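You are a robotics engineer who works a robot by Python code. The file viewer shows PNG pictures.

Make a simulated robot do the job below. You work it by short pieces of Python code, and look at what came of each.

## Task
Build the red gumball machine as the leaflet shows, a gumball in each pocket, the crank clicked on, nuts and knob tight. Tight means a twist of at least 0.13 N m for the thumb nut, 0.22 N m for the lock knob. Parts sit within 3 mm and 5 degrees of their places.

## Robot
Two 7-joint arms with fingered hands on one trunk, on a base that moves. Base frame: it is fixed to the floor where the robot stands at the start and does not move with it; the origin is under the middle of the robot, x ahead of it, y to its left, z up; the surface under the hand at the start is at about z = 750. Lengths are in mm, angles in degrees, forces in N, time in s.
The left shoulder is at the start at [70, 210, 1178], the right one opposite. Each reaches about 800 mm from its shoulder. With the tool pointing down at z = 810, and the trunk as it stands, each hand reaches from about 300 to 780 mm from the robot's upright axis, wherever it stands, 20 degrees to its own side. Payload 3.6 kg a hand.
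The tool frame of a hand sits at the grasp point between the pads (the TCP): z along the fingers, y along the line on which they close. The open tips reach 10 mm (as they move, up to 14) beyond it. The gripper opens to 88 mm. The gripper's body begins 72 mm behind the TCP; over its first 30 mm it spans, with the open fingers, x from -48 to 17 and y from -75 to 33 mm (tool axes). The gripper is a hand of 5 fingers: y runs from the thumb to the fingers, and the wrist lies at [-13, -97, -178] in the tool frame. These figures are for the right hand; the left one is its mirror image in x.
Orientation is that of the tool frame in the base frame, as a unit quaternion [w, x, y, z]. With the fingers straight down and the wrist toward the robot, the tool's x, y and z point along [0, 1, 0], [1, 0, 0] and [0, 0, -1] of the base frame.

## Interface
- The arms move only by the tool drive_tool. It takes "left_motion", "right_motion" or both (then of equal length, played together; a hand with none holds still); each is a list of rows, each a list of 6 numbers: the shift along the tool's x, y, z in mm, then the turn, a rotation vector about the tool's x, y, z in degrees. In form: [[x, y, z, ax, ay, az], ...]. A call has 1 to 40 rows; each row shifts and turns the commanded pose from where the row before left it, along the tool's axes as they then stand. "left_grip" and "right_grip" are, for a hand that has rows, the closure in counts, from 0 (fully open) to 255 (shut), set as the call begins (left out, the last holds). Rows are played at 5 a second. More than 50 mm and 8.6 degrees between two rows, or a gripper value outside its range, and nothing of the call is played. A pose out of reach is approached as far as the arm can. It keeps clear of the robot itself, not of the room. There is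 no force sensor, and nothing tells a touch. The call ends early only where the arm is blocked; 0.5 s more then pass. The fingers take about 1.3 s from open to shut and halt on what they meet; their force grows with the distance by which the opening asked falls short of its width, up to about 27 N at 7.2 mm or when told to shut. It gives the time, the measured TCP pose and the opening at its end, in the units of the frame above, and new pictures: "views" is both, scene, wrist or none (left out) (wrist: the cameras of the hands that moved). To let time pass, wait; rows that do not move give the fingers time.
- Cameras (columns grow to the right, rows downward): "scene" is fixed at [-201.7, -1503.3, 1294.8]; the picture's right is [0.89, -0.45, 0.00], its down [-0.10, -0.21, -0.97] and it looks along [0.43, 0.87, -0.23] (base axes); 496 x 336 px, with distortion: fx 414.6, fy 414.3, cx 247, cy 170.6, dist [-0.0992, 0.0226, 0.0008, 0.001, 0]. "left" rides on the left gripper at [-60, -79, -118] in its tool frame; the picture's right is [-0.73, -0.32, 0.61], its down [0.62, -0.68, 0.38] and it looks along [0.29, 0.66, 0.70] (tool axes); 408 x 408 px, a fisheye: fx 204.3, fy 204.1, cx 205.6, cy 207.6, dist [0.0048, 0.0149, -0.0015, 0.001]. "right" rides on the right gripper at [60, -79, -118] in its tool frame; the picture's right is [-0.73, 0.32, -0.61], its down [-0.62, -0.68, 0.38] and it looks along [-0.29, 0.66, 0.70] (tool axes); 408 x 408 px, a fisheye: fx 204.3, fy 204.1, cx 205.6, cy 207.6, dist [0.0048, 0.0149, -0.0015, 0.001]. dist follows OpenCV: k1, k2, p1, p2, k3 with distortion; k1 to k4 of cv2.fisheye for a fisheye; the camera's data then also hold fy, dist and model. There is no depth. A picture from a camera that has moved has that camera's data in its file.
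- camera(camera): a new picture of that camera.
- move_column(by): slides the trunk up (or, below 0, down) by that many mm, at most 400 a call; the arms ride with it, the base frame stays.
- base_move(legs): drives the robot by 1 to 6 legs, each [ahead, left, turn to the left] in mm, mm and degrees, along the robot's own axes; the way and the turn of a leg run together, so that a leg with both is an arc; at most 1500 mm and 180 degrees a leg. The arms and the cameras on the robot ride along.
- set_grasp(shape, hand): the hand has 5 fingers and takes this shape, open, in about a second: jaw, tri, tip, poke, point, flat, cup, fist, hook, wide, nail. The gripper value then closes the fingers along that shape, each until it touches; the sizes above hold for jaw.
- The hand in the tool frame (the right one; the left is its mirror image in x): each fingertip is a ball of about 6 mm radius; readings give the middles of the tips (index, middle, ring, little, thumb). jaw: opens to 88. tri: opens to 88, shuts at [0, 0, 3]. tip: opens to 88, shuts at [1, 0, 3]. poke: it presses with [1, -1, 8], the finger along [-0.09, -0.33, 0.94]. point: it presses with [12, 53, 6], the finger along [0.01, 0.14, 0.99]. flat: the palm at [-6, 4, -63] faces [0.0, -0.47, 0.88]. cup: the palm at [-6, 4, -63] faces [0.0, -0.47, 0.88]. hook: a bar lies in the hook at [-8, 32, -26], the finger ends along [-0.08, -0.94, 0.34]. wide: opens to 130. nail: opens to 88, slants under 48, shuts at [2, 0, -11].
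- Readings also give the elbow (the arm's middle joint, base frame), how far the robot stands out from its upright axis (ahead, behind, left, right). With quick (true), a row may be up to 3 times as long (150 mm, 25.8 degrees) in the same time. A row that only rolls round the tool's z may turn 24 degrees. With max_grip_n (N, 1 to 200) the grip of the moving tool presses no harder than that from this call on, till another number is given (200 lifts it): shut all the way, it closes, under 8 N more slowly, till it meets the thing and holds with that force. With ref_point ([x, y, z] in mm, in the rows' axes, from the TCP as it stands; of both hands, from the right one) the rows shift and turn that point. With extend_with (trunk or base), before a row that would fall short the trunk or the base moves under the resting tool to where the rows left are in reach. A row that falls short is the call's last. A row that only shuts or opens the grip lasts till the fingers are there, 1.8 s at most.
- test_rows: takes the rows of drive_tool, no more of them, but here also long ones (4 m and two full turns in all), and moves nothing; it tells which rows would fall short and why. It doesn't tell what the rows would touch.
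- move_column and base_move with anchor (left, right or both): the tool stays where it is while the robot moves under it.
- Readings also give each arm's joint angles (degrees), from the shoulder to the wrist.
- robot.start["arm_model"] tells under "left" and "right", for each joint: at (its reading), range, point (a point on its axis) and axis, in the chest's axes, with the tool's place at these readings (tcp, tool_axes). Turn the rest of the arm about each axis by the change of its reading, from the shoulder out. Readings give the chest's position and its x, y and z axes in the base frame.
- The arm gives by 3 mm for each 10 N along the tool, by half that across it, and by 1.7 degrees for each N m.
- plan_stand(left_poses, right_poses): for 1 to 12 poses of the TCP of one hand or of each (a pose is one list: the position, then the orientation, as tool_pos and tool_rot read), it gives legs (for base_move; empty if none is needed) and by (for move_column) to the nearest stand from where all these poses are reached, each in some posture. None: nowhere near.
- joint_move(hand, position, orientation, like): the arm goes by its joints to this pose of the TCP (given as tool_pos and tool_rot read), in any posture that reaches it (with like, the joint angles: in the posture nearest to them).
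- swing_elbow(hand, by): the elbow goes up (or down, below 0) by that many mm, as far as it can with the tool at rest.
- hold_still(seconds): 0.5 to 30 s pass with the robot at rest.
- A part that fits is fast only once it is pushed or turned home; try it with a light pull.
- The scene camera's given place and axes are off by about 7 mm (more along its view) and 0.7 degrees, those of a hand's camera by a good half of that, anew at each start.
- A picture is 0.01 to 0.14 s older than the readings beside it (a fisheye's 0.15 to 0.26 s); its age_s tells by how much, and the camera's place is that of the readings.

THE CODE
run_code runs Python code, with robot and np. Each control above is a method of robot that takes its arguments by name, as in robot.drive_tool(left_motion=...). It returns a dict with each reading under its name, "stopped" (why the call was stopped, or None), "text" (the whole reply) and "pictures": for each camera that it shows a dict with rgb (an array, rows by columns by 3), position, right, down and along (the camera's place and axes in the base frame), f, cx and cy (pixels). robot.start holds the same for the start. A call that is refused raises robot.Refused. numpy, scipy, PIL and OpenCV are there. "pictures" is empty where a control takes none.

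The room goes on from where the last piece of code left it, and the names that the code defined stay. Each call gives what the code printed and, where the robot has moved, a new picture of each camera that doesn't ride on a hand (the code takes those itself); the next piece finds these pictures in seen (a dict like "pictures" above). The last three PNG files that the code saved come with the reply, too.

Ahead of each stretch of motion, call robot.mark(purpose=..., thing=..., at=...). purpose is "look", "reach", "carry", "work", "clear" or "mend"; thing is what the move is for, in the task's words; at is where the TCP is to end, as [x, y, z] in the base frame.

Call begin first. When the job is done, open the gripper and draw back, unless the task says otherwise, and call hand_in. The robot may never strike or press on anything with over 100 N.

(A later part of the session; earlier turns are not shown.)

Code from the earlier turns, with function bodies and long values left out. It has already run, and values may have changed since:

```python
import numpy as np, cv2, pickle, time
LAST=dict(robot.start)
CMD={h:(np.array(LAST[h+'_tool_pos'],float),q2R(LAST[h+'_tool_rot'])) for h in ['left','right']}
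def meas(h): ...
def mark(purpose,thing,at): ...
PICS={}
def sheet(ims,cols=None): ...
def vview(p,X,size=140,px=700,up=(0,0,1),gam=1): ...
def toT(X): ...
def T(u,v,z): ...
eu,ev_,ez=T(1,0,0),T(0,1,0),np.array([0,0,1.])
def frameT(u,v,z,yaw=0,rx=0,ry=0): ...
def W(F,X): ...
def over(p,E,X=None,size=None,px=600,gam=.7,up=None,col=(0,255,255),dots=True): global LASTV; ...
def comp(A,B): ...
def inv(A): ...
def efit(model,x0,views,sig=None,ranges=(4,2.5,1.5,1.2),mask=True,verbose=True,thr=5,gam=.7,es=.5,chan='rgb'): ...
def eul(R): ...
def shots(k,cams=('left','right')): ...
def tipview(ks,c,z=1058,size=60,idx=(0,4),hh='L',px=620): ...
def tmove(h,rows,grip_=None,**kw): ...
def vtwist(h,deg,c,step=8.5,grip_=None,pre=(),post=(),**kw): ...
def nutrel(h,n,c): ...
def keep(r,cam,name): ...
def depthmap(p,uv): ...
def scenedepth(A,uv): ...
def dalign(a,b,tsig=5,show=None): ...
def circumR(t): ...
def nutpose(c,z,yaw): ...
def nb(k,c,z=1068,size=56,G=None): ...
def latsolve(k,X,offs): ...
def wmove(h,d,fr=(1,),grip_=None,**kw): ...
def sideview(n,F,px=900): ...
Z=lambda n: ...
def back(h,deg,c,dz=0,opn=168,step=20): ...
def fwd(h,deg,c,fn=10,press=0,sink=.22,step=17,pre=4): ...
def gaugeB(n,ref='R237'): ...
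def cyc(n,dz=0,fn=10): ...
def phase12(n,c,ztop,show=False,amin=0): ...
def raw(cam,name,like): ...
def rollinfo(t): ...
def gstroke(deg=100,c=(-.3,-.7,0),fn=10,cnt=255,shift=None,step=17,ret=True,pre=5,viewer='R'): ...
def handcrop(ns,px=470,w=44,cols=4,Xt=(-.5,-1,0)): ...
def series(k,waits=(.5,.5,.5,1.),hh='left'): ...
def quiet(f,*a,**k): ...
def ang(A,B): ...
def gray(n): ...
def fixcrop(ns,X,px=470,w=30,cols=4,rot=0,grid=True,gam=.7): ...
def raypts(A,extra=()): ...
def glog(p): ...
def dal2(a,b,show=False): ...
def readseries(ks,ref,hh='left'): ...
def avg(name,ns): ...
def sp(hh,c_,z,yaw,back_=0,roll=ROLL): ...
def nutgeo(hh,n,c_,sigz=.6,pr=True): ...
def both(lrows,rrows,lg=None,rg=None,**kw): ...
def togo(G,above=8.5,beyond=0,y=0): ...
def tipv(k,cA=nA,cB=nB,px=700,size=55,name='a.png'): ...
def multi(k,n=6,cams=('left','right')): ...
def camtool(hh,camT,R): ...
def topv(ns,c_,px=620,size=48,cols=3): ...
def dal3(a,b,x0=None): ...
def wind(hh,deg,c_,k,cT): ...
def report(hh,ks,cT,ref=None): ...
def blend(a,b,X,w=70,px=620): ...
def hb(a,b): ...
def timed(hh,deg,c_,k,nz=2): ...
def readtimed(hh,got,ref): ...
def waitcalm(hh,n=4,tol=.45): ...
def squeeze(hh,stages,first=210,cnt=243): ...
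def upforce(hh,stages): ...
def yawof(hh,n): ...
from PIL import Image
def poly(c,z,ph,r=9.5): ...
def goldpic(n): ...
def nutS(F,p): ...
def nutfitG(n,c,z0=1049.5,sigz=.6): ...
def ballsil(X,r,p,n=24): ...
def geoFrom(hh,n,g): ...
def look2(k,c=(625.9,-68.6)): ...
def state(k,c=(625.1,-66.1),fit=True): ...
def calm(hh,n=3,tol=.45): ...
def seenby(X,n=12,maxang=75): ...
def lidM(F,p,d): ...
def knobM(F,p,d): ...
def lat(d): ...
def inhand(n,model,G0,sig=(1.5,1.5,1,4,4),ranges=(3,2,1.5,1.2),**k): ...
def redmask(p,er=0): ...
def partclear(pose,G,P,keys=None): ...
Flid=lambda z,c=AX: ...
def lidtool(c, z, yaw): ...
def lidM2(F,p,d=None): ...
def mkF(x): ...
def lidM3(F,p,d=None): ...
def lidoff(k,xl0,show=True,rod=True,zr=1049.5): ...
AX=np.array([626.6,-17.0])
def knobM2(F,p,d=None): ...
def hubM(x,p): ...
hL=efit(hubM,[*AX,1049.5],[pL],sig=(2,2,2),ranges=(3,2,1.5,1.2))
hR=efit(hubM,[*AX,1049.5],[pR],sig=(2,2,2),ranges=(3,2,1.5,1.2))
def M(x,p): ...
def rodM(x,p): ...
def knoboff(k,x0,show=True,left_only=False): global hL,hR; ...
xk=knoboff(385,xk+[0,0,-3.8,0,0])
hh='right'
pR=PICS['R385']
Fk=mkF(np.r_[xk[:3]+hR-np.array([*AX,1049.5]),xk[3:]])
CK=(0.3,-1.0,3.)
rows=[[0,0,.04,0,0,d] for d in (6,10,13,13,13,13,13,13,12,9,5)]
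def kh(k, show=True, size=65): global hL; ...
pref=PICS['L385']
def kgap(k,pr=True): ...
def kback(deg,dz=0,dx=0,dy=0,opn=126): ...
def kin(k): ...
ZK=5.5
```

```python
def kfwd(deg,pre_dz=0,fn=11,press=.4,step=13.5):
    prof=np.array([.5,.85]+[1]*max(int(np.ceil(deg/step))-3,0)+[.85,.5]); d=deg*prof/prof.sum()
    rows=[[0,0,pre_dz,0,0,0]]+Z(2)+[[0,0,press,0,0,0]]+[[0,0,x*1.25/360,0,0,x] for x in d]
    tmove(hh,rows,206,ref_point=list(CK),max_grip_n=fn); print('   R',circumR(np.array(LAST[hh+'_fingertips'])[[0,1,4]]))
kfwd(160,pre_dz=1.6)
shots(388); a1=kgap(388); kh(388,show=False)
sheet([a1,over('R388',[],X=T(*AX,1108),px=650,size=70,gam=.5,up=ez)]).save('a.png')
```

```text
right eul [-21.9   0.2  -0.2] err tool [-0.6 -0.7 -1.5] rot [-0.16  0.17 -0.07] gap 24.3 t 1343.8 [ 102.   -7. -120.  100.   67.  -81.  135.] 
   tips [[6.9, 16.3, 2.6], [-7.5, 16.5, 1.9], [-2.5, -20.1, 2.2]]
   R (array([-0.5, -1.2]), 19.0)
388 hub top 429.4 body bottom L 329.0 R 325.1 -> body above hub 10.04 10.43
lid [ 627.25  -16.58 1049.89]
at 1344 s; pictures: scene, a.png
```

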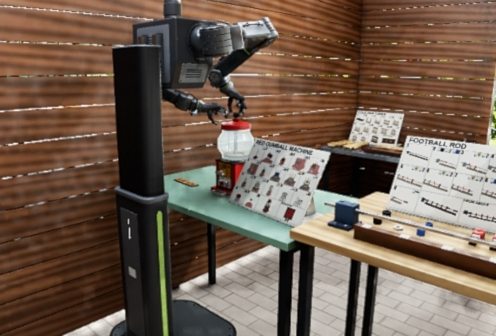

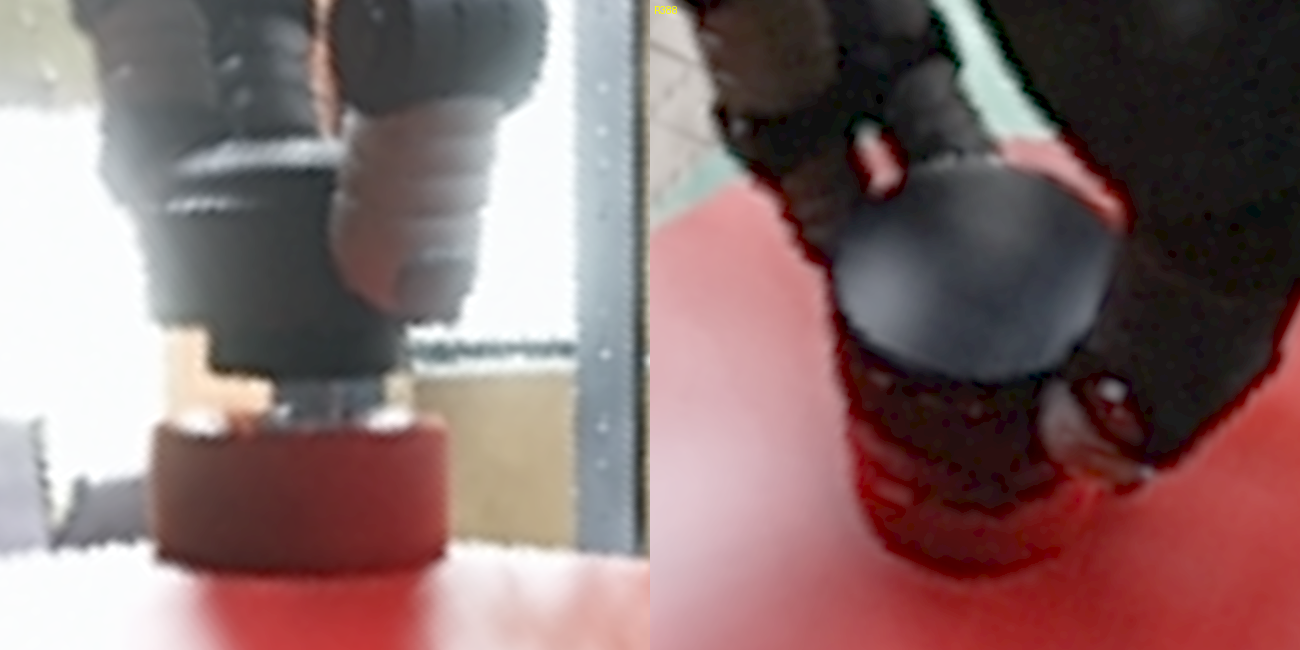

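```python
ims=[]
for i,k in enumerate(range(389,393)):
    quiet(kback,160 if i==0 else 153,dz=-.4)
    kfwd(153,fn=9)
    shots(k); ims.append(kgap(k)); kh(k,show=False)
    if LAST['stopped'] or LAST['right_finger_gap']<20: break
sheet(ims,2).save('a.png')
```

```text
right eul [-15.    0.4  -0.1] err tool [-1.2 -1.2 -2.4] rot [-0.1   0.4   0.04] gap 25.1 t 1352.9 [ 100.   -3. -118.  103.   61.  -81.  130.] 
   tips [[6.3, 16.6, 3.5], [-8.5, 16.2, 2.0], [-1.4, -19.8, 2.5]]
   R (array([-0.6, -0.9]), 18.9)
389 hub top 429.4 body bottom L 333.5 R 330.3 -> body above hub 9.59 9.90
lid [ 627.66  -16.39 1049.7 ]
right eul [-15.    0.2  -0.1] err tool [ 1.   0.2 -2.6] rot [-0.09  0.24  0.04] gap 25.8 t 1362.1 [  99.   -3. -118.  103.   61.  -81.  129.] 
   tips [[7.1, 16.4, 3.6], [-7.4, 17.7, 1.9], [-1.2, -20.3, 1.2]]
   R (array([-1.8, -0.9]), 19.4)
390 hub top 426.8 body bottom L 336.1 R 332.6 -> body above hub 9.07 9.41
lid [ 627.52  -16.57 1049.66]
right eul [-15.    0.2  -0. ] err tool [ 0.6 -0.1 -2.1] rot [-0.01  0.16 -0.04] gap 22.0 t 1371.8 [ 100.   -3. -118.  103.   61.  -81.  129.] 
   tips [[6.3, 15.7, 3.2], [-7.0, 14.8, 3.8], [-0.6, -21.5, 2.5]]
   R (array([ 0.9, -2.5]), 19.0)
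391 hub top 427.5 body bottom L 343.5 R 357.9 -> body above hub 8.40 6.96
lid [ 626.88  -16.67 1050.51]
right eul [-15.2   0.3  -0. ] err tool [-0.6  0.3 -2.5] rot [-0.01  0.32  0.2 ] gap 21.8 t 1381.0 [ 100.   -3. -118.  103.   61.  -80.  130.] 
   tips [[6.6, 17.3, 3.2], [-6.2, 16.0, 4.1], [-0.5, -21.3, 3.6]]
   R (array([ 2.1, -1.8]), 19.6)
392 hub top 428.1 body bottom L 348.6 R 357.0 -> body above hub 7.95 7.11
lid [ 626.84  -16.73 1050.47]
at 1381 s; pictures: scene, a.png
```

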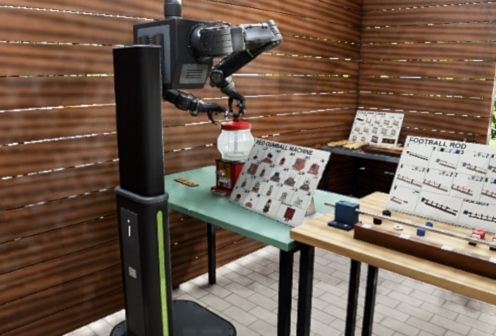

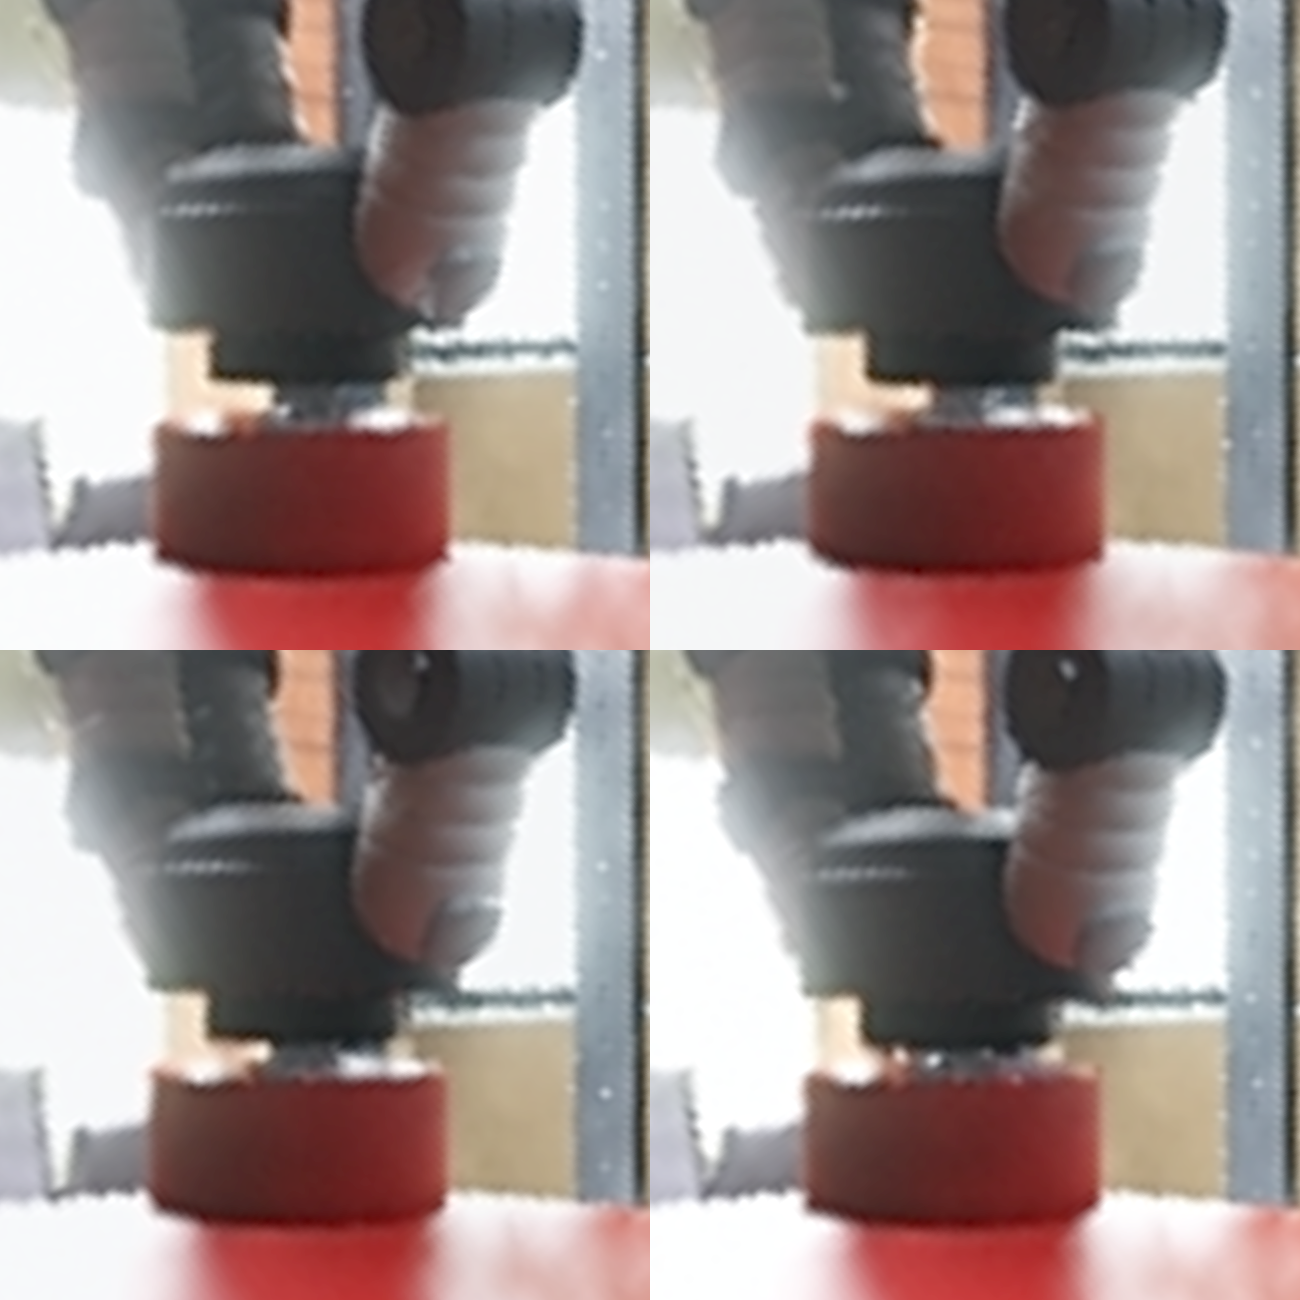

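```python
ims=[]
for i,k in enumerate(range(393,396)):
    quiet(kback,153,dz=-.5)
    kfwd(153,fn=9,press=.3)
    shots(k); ims.append(kgap(k)); kh(k,show=False)
    if LAST['stopped'] or LAST['right_finger_gap']<19: break
sheet(ims,3).save('a.png')
```

```text
right eul [-14.9   0.2   0.2] err tool [-1.  -0.5 -5.2] rot [ 0.16  0.17 -0.12] gap 25.3 t 1389.9 [  99.   -3. -118.  102.   61.  -81.  129.] 
   tips [[6.9, 17.5, 3.2], [-7.8, 17.1, 3.0], [-0.9, -21.4, 1.9]]
   R (array([ 0.1, -1.4]), 20.1)
393 hub top 426.6 body bottom L 352.9 R 357.6 -> body above hub 7.36 6.90
lid [ 626.52  -15.98 1050.12]
right eul [-14.8   0.3  -0.2] err tool [-0.3  0.2 -7. ] rot [-0.17  0.32 -0.2 ] gap 25.9 t 1398.8 [ 100.   -3. -118.  103.   61.  -80.  129.] 
   tips [[6.9, 17.4, 3.3], [-6.6, 15.9, 1.9], [-1.6, -22.0, 2.0]]
   R (array([ 2.2, -2.2]), 20.2)
394 hub top 429.0 body bottom L 359.3 R 360.5 -> body above hub 6.97 6.85
lid [ 627.68  -15.47 1049.91]
right eul [-14.9   0.3   0.1] err tool [-0.3  0.7 -8.3] rot [ 0.15  0.33 -0.12] gap 24.8 t 1407.7 [ 100.   -3. -118.  103.   61.  -81.  129.] 
   tips [[6.9, 17.3, 3.1], [-7.1, 16.4, 2.0], [-1.7, -20.2, 2.2]]
   R (array([ 1.1, -1.1]), 19.3)
395 hub top 427.2 body bottom L 363.9 R 363.0 -> body above hub 6.33 6.42
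lid [ 627.86  -16.07 1050.05]
at 1408 s; pictures: scene, a.png
```

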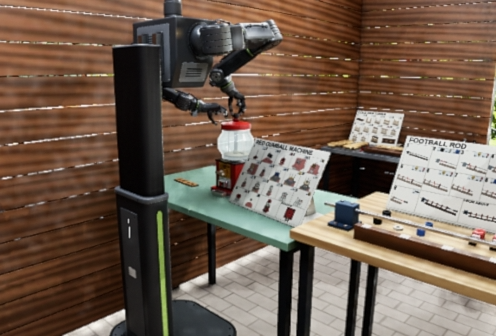

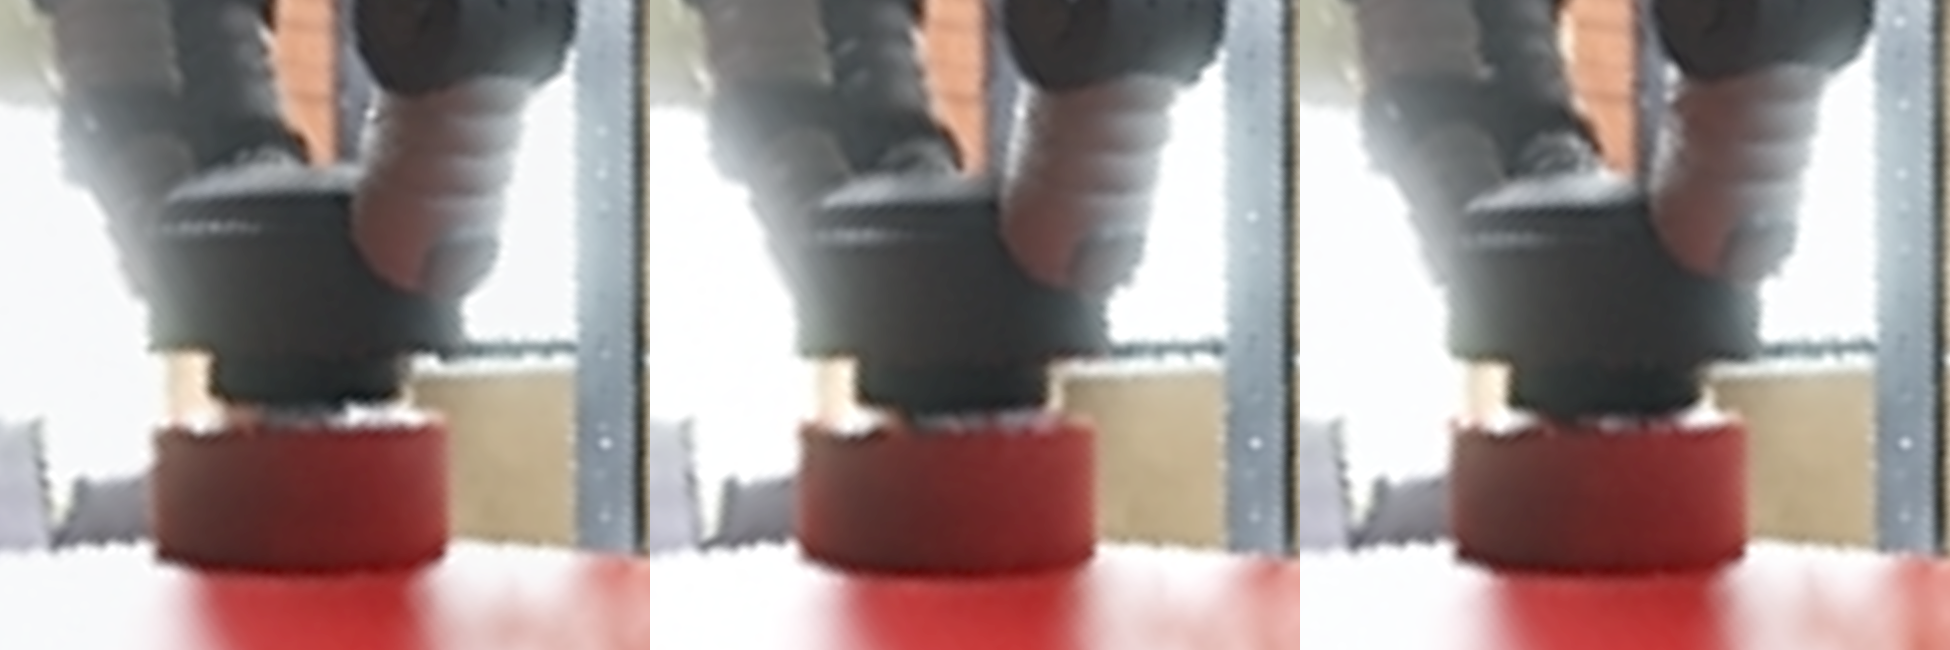

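```python
print(toT(meas(hh)[0]),toT(CMD[hh][0]),LAST['chest position'])
kback(153,dz=6.5)
shots(396); ZK=1.0
sheet([kgap(396),kin(396)]).save('a.png'); print(toT(meas(hh)[0]),toT(CMD[hh][0]),LAST['chest position'])
```

```text
[ 628.949  -19.252 1117.7  ] [ 628.395  -18.538 1109.386] [204.9, -26.2, 1402.9]
right eul [137.7  -0.1  -0.5] err tool [-0.7 -1.4 -8.8] rot [-0.51 -0.06  0.34] gap 43.8 t 1412.1 [  83.    8. -101.   72.  126.  -69.  -85.] 
   tips [[7.2, 28.0, 3.2], [-7.5, 27.8, 3.3], [-0.2, -29.0, 2.1]]
396 hub top 426.6 body bottom L 363.2 R 361.9 -> body above hub 6.34 6.47
knob [ 626.6  -18.2 1095. ] in tool [ 0.9 -0.9 15.2]
[ 627.176  -17.669 1110.5  ] [ 626.965  -17.098 1102.886] [206.8, -24.8, 1401.4]
at 1413 s; pictures: scene, a.png
```

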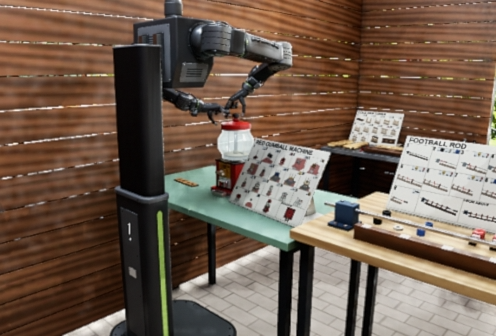

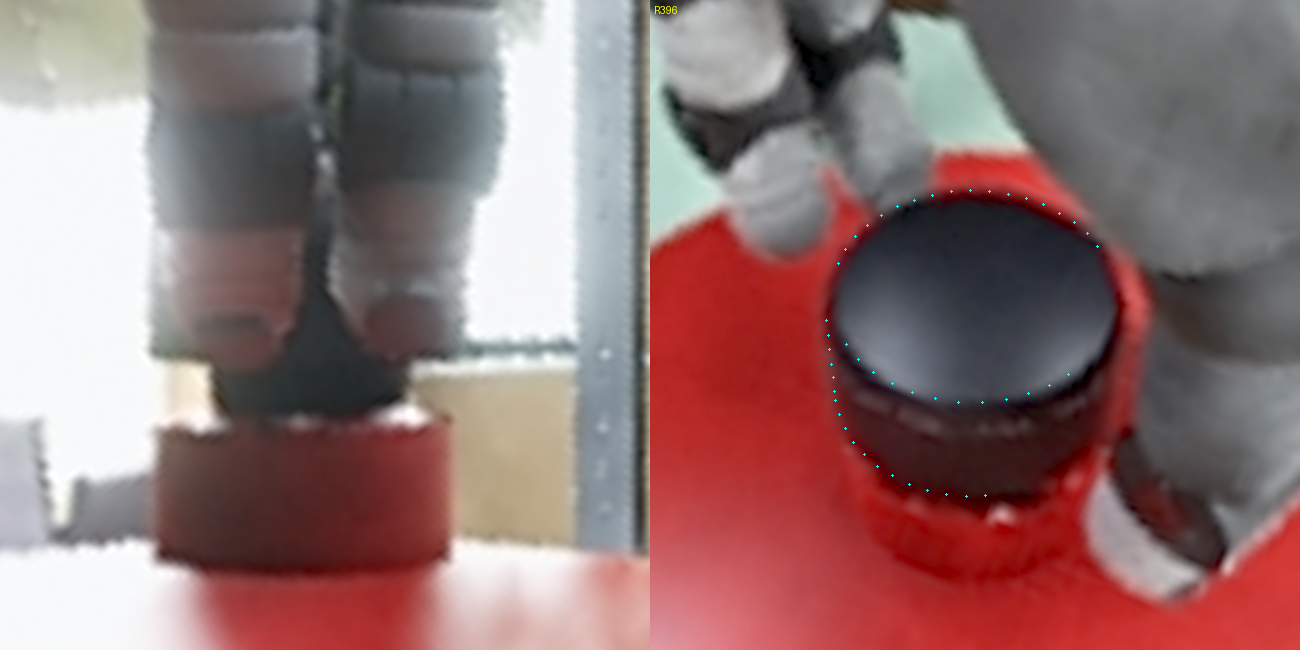

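```python
CMD[hh]=(CMD[hh][0]+ez*7.8,CMD[hh][1])
kfwd(153,fn=9,press=.3)
shots(397); a1=kgap(397); kh(397,show=False)
sheet([a1,over('R397',[],X=T(*AX,1104),px=650,size=70,gam=.5,up=ez)]).save('a.png')
```

```text
right eul [-15.    0.2   0.1] err tool [-0.8 -0.4  0.2] rot [0.07 0.25 0.04] gap 24.6 t 1417.3 [  99.   -4. -119.  102.   61.  -81.  130.] 
   tips [[7.4, 16.8, 3.5], [-8.2, 15.6, 2.8], [-2.0, -20.6, 2.4]]
   R (array([ 1. , -1.5]), 19.4)
397 hub top 422.0 body bottom L 369.6 R 366.8 -> body above hub 5.24 5.52
lid [ 627.9   -16.55 1051.  ]
at 1418 s; pictures: scene, a.png
```

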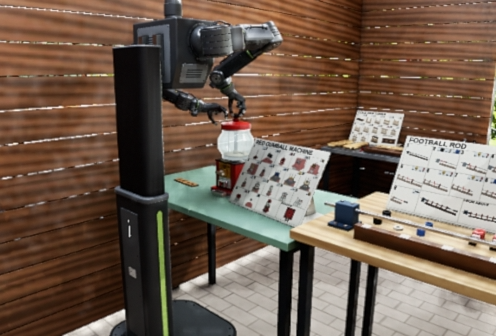

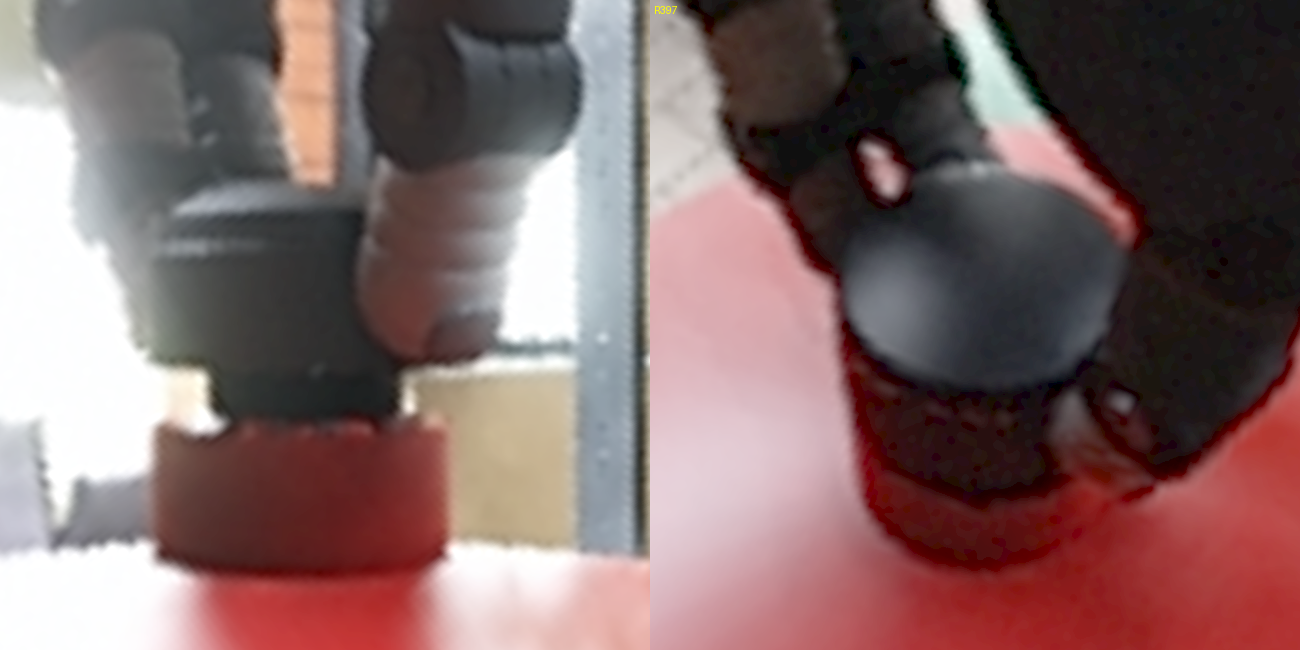

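```python
quiet(kback,75,dz=-.3)
quiet(tmove,hh,Z(4),206,max_grip_n=11); print(np.array(LAST['right_fingertips'])[[0,1,4]].tolist(),rollinfo(LAST['right_fingertips'])[0])
shots(398); ims=[over('R398',[],X=W(PICS['R398']['toolb'],np.array([0,0,3.])),px=620,size=65,gam=.5,up=ez)]
for k in (399,400):
    quiet(tmove,hh,[[0,0,.03,0,0,8.5]]*3,ref_point=list(CK)); t=np.array(LAST['right_fingertips']); print(t[[0,1,4]].tolist(),rollinfo(t)[0],LAST['right_finger_gap'])
    shots(k); ims.append(over('R%d'%k,[],X=W(PICS['R%d'%k]['toolb'],np.array([0,0,3.])),px=620,size=65,gam=.5,up=ez))
    if abs(t[4,0])>3: break
sheet(ims+[kgap(k_).resize((620,620)) for k_ in range(398,k+1)],len(ims)).save('a.png')
```

```text
[[7.4, 17.0, 2.9], [-6.7, 16.8, 2.4], [-1.0, -20.2, 1.7]] nut [ 0.6 -1. ] R 19.3 V -1 thumb 5
[[7.4, 17.0, 2.9], [-7.9, 15.8, 1.5], [-1.0, -20.2, 1.7]] nut [ 1.1 -1.1] R 19.2 V -4 thumb 6 25.0
[[7.4, 17.0, 2.9], [-7.9, 15.8, 1.5], [-1.0, -20.2, 1.7]] nut [ 1.1 -1.1] R 19.2 V -4 thumb 6 24.9
398 hub top 424.7 body bottom L 368.6 R 366.1 -> body above hub 5.60 5.86
399 hub top 420.0 body bottom L 369.5 R 366.3 -> body above hub 5.05 5.37
400 hub top 420.9 body bottom L 370.6 R 367.3 -> body above hub 5.02 5.36
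at 1429 s; pictures: scene, a.png
```

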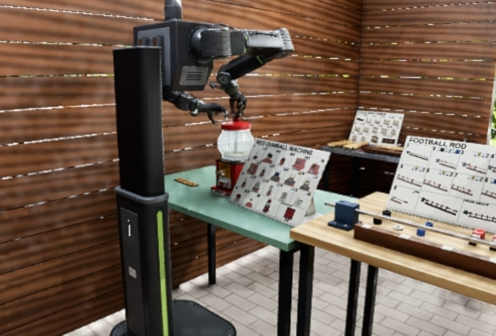

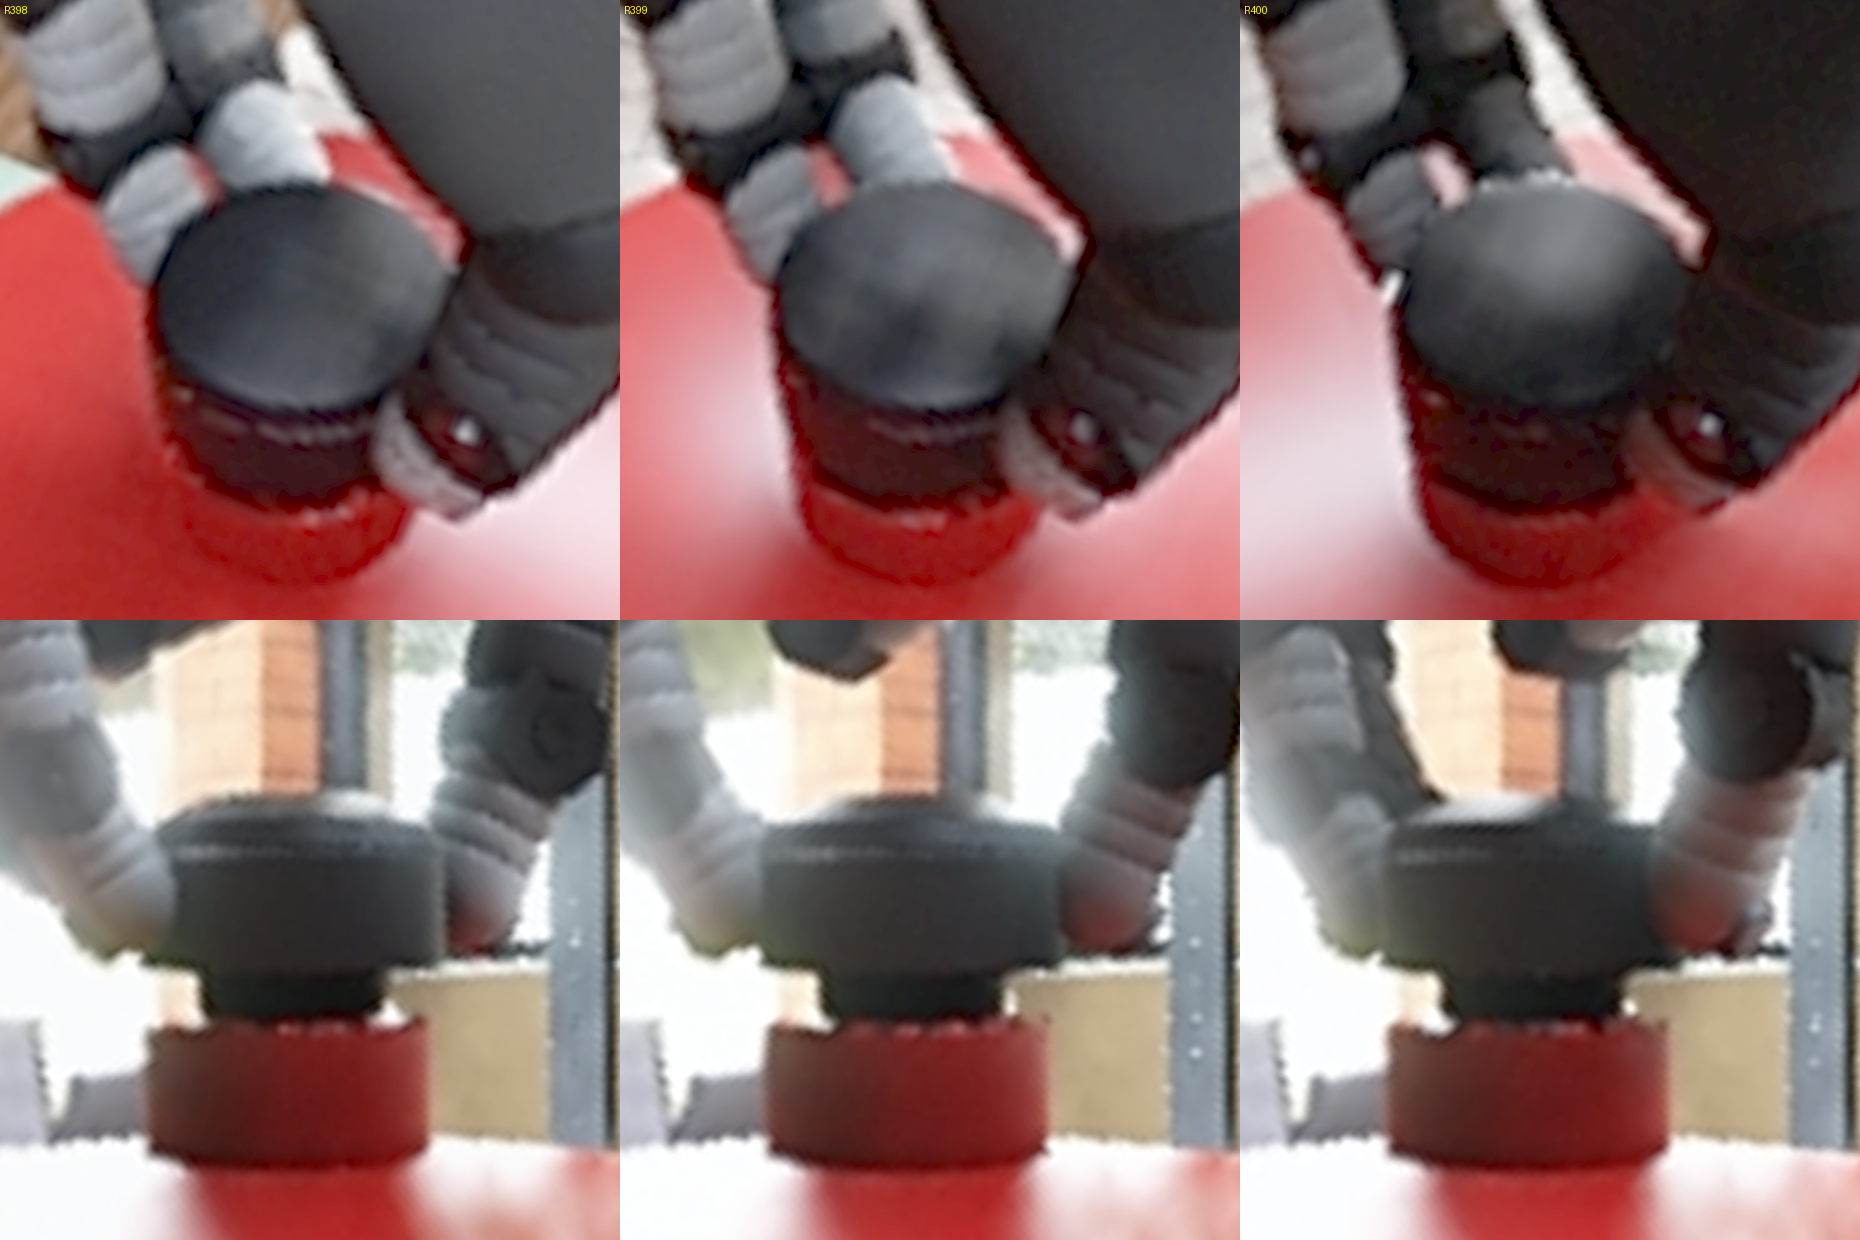

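```python
def kstep(k,deg=25.5):
    n=int(np.ceil(deg/8.6)); quiet(tmove,hh,[[0,0,.03,0,0,deg/n]]*n,ref_point=list(CK)); t=np.array(LAST['right_fingertips']); print('yaw %.0f'%eul(CMD[hh][1])[0],t[[0,1,4]].tolist(),rollinfo(t)[0],LAST['right_finger_gap'])
    shots(k); return t
def kshow(ks):
    sheet([over('R%d'%k,[],X=W(PICS['R%d'%k]['toolb'],np.array([0,0,3.])),px=470,size=65,gam=.5,up=ez) for k in ks]+[kgap(k_).resize((470,470)) for k_ in ks],len(ks)).save('a.png')
kstep(401,24); kshow([400,401])
```

```text
yaw -15 [[6.4, 16.8, 2.0], [-7.9, 15.8, 1.5], [-2.4, -20.7, 1.6]] nut [ 0.5 -1.6] R 19.3 V -4 thumb 9 26.3
400 hub top 420.9 body bottom L 370.6 R 367.3 -> body above hub 5.02 5.36
401 hub top 429.0 body bottom L 371.5 R 369.5 -> body above hub 5.74 5.94
at 1431 s; pictures: scene, a.png
```

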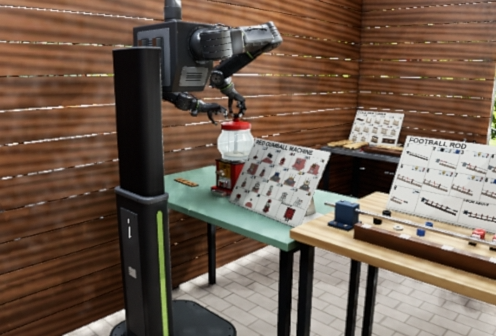

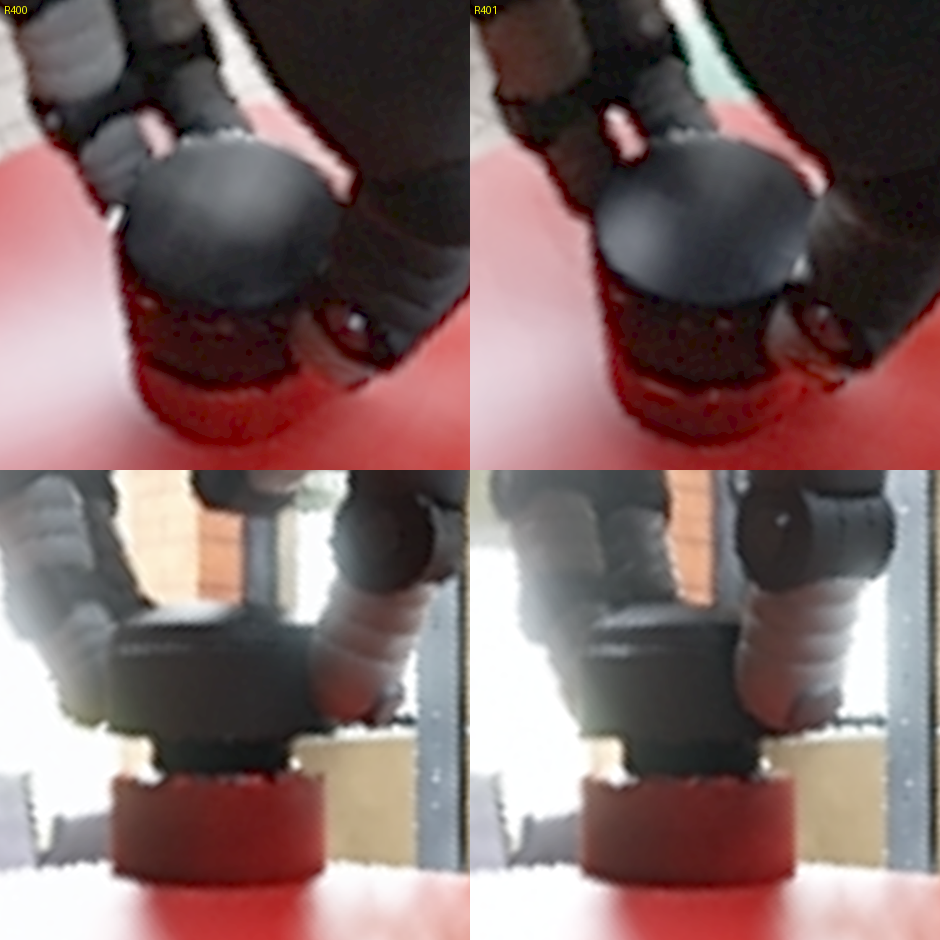

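```python
quiet(tmove,hh,Z(1),126); shots(402); readseries(['401'],'402',hh); kgap(402)
n=4; quiet(tmove,hh,[[0,0,-.1,0,0,-77/n]]*n,ref_point=list(CK))
quiet(tmove,hh,Z(4),206,max_grip_n=11); t0=np.array(LAST['right_fingertips']); print(t0[[0,1,4]].tolist(),rollinfo(t0)[0])
shots(403); ks=[403]
for k in (404,405,406):
    t=kstep(k); ks.append(k)
    if abs(t[4,0]-t0[4,0])>2.2: break
kshow(ks)
```

```text
401 t -1.0 yaw 0.222(0.003) other -0.006 -> 0.134 Nm rot tool [ 0.11 -0.02] TCP [-0.43 -1.82  0.81] other [ 0.06 -0.56 -0.48] | nut [ 0.2 -1.6] R 19.2 V -3 thumb 8
402 hub top 429.6 body bottom L 366.2 R 365.9 -> body above hub 6.34 6.37
[[6.1, 18.3, 2.7], [-7.5, 17.3, 1.6], [0.0, -18.6, 1.5]] nut [0.6 0.3] R 18.9 V -4 thumb 2
yaw 37 [[6.9, 16.2, 2.5], [-7.5, 16.5, 2.5], [-3.6, -19.4, 1.7]] nut [-0.7 -0.9] R 18.7 V 1 thumb 9 24.5
403 hub top 420.1 body bottom L 370.5 R 367.5 -> body above hub 4.96 5.26
404 hub top 420.6 body bottom L 370.8 R 370.3 -> body above hub 4.98 5.02
at 1438 s; pictures: scene, a.png
```

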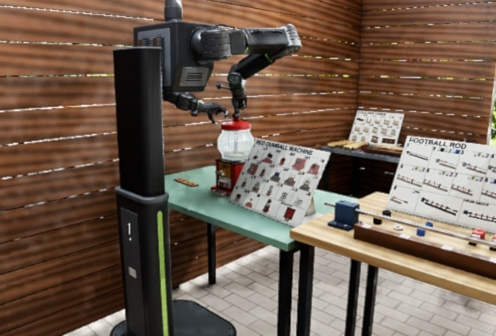

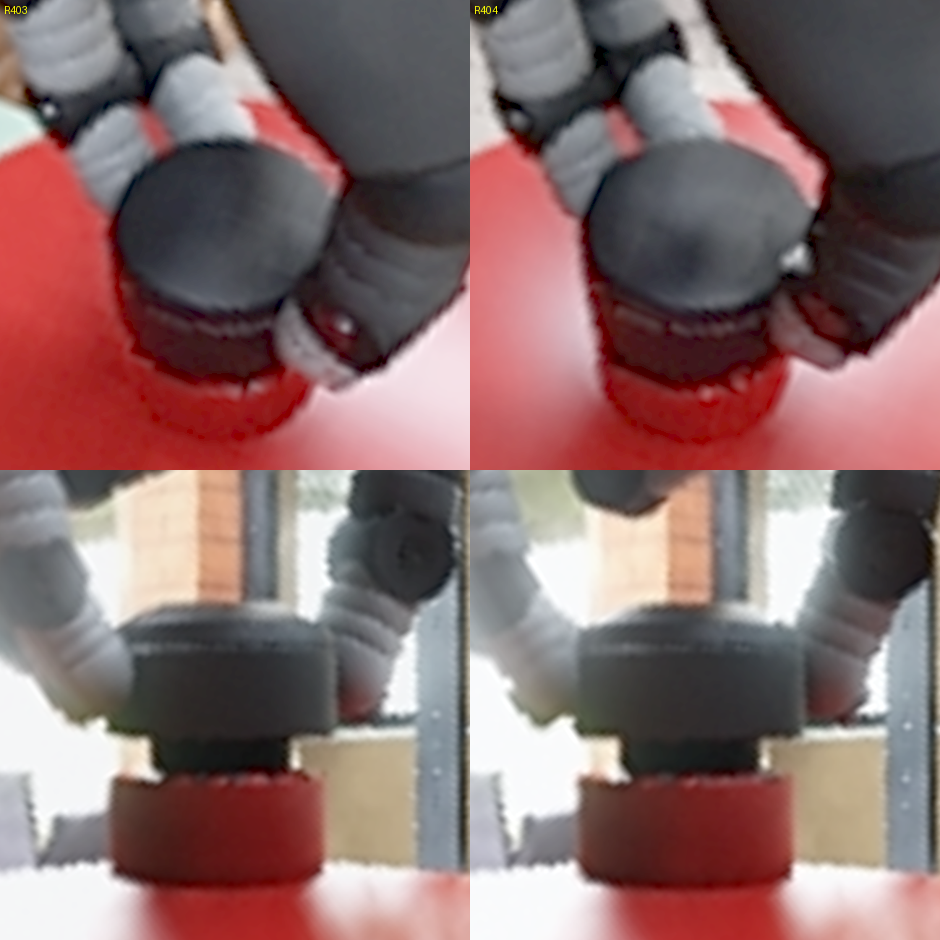

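```python
quiet(tmove,hh,Z(1),140); shots(405); readseries(['404'],'405',hh); ZK=0.3
sheet([kgap(405),kin(405)]).save('a.png'); print(np.round(LAST['right_joint angles']))
```

```text
404 t -1.0 yaw 0.285(0.005) other -0.005 -> 0.170 Nm rot tool [-0.01  0.07] TCP [-0.02 -1.01  1.02] other [-0.48 -0.58 -0.47] | nut [-0.6 -0.4] R 18.3 V 1 thumb 7
405 hub top 424.4 body bottom L 367.9 R 366.3 -> body above hub 5.65 5.81
knob [ 626.1  -17.6 1094.3] in tool [ 2.9 -2.5 16.8]
[  98.   14. -116.  111.   47.  -52.   83.]
at 1441 s; pictures: scene, a.png
```

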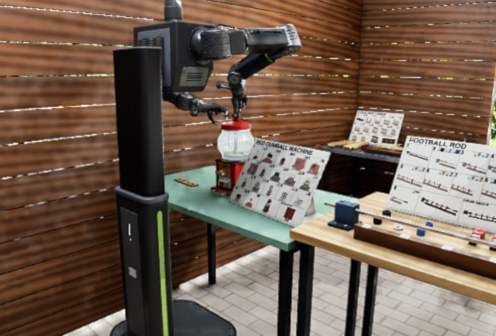

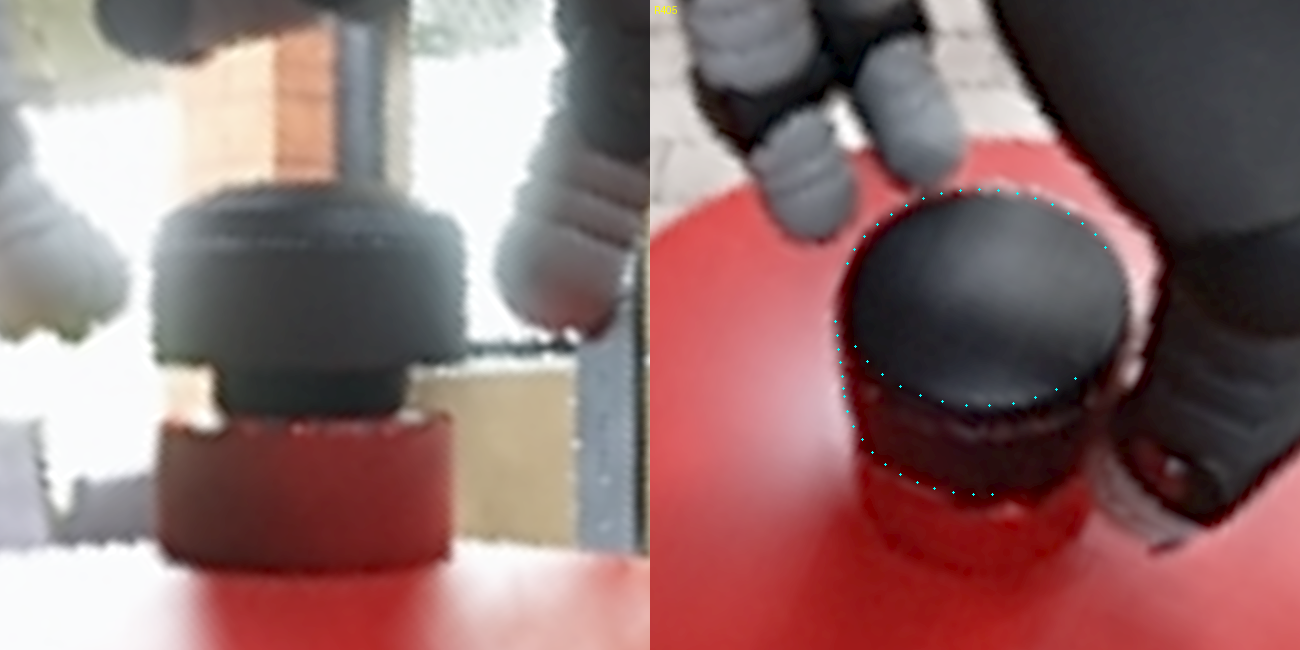

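```python
mark('work','lock knob',CMD[hh][0])
quiet(tmove,hh,[[.6,0,.8,0,0,0]]+Z(3),206,max_grip_n=11); calm(hh)
quiet(tmove,hh,Z(2),222,max_grip_n=19); ok=calm(hh); t0=np.array(LAST['right_fingertips']); print(rollinfo(t0)[0])
shots(406); ks=[406]
for k in (407,408):
    t=kstep(k,12); ks.append(k); print(dal3('R%d'%(k-1),'R%d'%k).round(2))
    if abs(t[4,0]-t0[4,0])>3.5 or LAST['right_finger_gap']<18: break
kshow(ks)
```

```text
gaps [26.8, 26.9] true 25.9 [[6.5, 18.5, 3.6], [-0.1, -18.8, 2.1]]
   gaps [22.5, 22.3] true 25.6 [[7.1, 17.4, 2.9], [-1.1, -19.3, 1.7]]
nut [ 2.1 -0.8] R 18.8 V -8 thumb 10
yaw 24 [[7.1, 17.4, 2.9], [-8.0, 16.4, 1.7], [-4.6, -19.4, 2.0]] nut [ 0.7 -0.8] R 19.3 V -4 thumb 16 21.8
[ 0.05 -0.31  0.11 -0.63 -0.21  0.46]
yaw 12 [[7.1, 17.4, 2.9], [-8.0, 16.4, 1.7], [-2.0, -19.3, 2.0]] nut [ 0.7 -0.5] R 19.0 V -4 thumb 8 21.8
[-0.08  0.16  0.43 -0.26 -1.06  0.06]
406 hub top 420.2 body bottom L 370.9 R 368.9 -> body above hub 4.93 5.13
407 hub top 420.2 body bottom L 370.9 R 369.0 -> body above hub 4.93 5.12
408 hub top 426.4 body bottom L 371.0 R 368.8 -> body above hub 5.54 5.76
at 1447 s; pictures: scene, a.png
```

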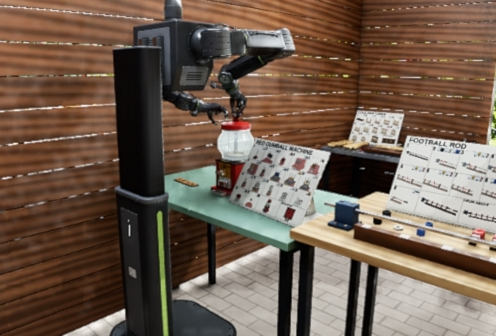

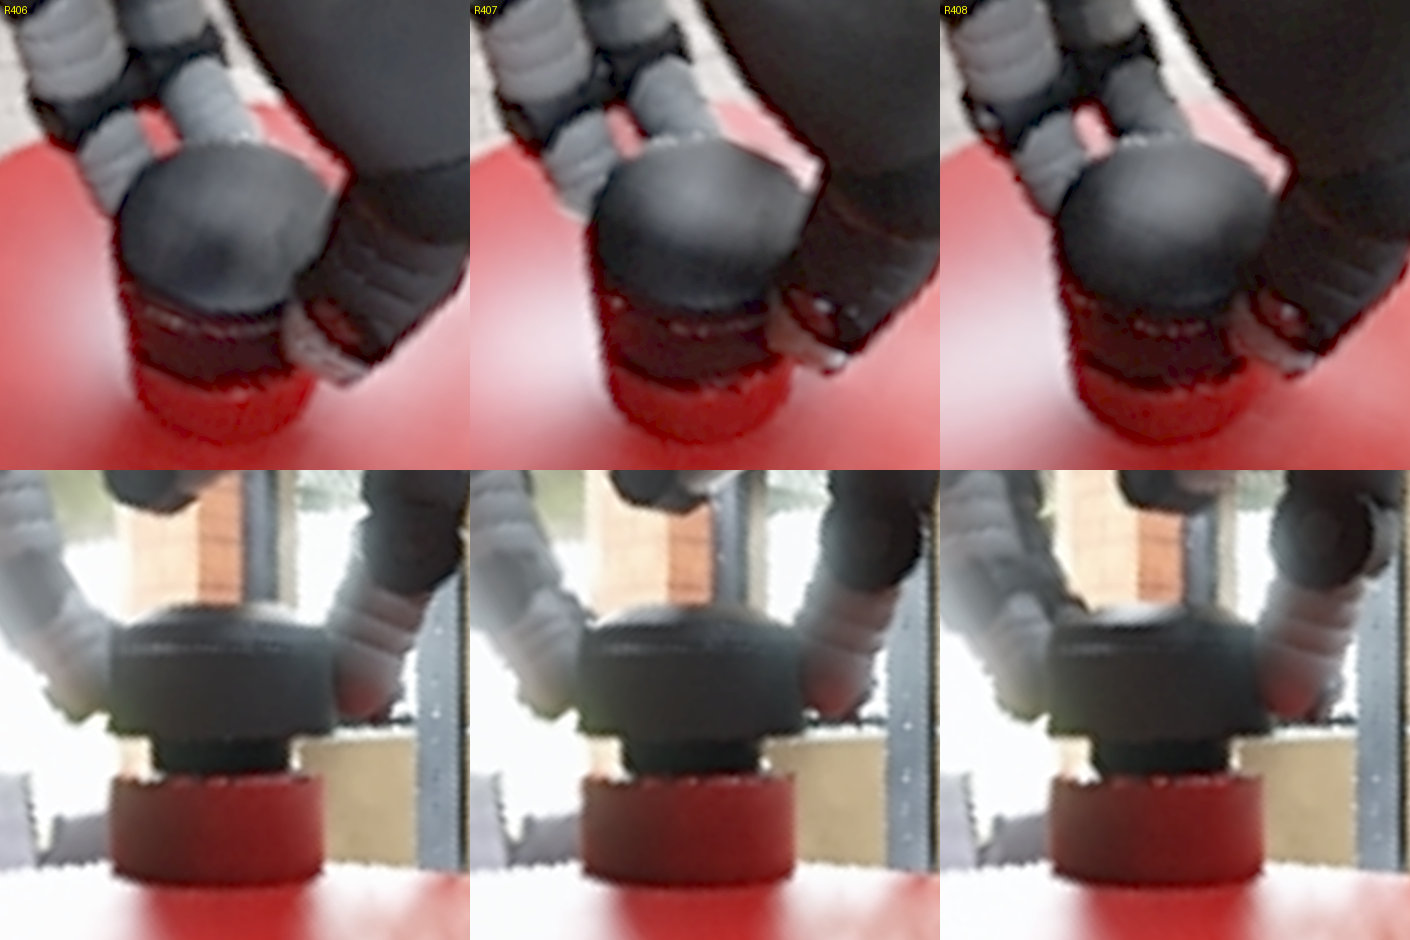

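```python
t=kstep(409,5)
quiet(tmove,hh,Z(1),140); shots(410); readseries(['409'],'410',hh)
kshow([409,410]); print(np.round(LAST['right_joint angles']))
```

```text
yaw 7 [[6.5, 16.6, 2.7], [-7.0, 16.3, 2.3], [-2.0, -19.3, 2.0]] nut [ 0.1 -0.8] R 18.6 V -1 thumb 6 21.6
409 t -1.0 yaw 0.550(0.004) other -0.000 -> 0.324 Nm rot tool [ 0.02 -0.03] TCP [-0.49 -1.07 -0.33] other [-0.31 -0.46 -0.38] | nut [ 0.1 -0.8] R 18.6 V -1 thumb 6
409 hub top 427.4 body bottom L 370.8 R 368.6 -> body above hub 5.66 5.87
410 hub top 420.1 body bottom L 367.6 R 366.0 -> body above hub 5.25 5.41
[  95.    6. -114.  109.   49.  -74.  109.]
at 1451 s; pictures: scene, a.png
```

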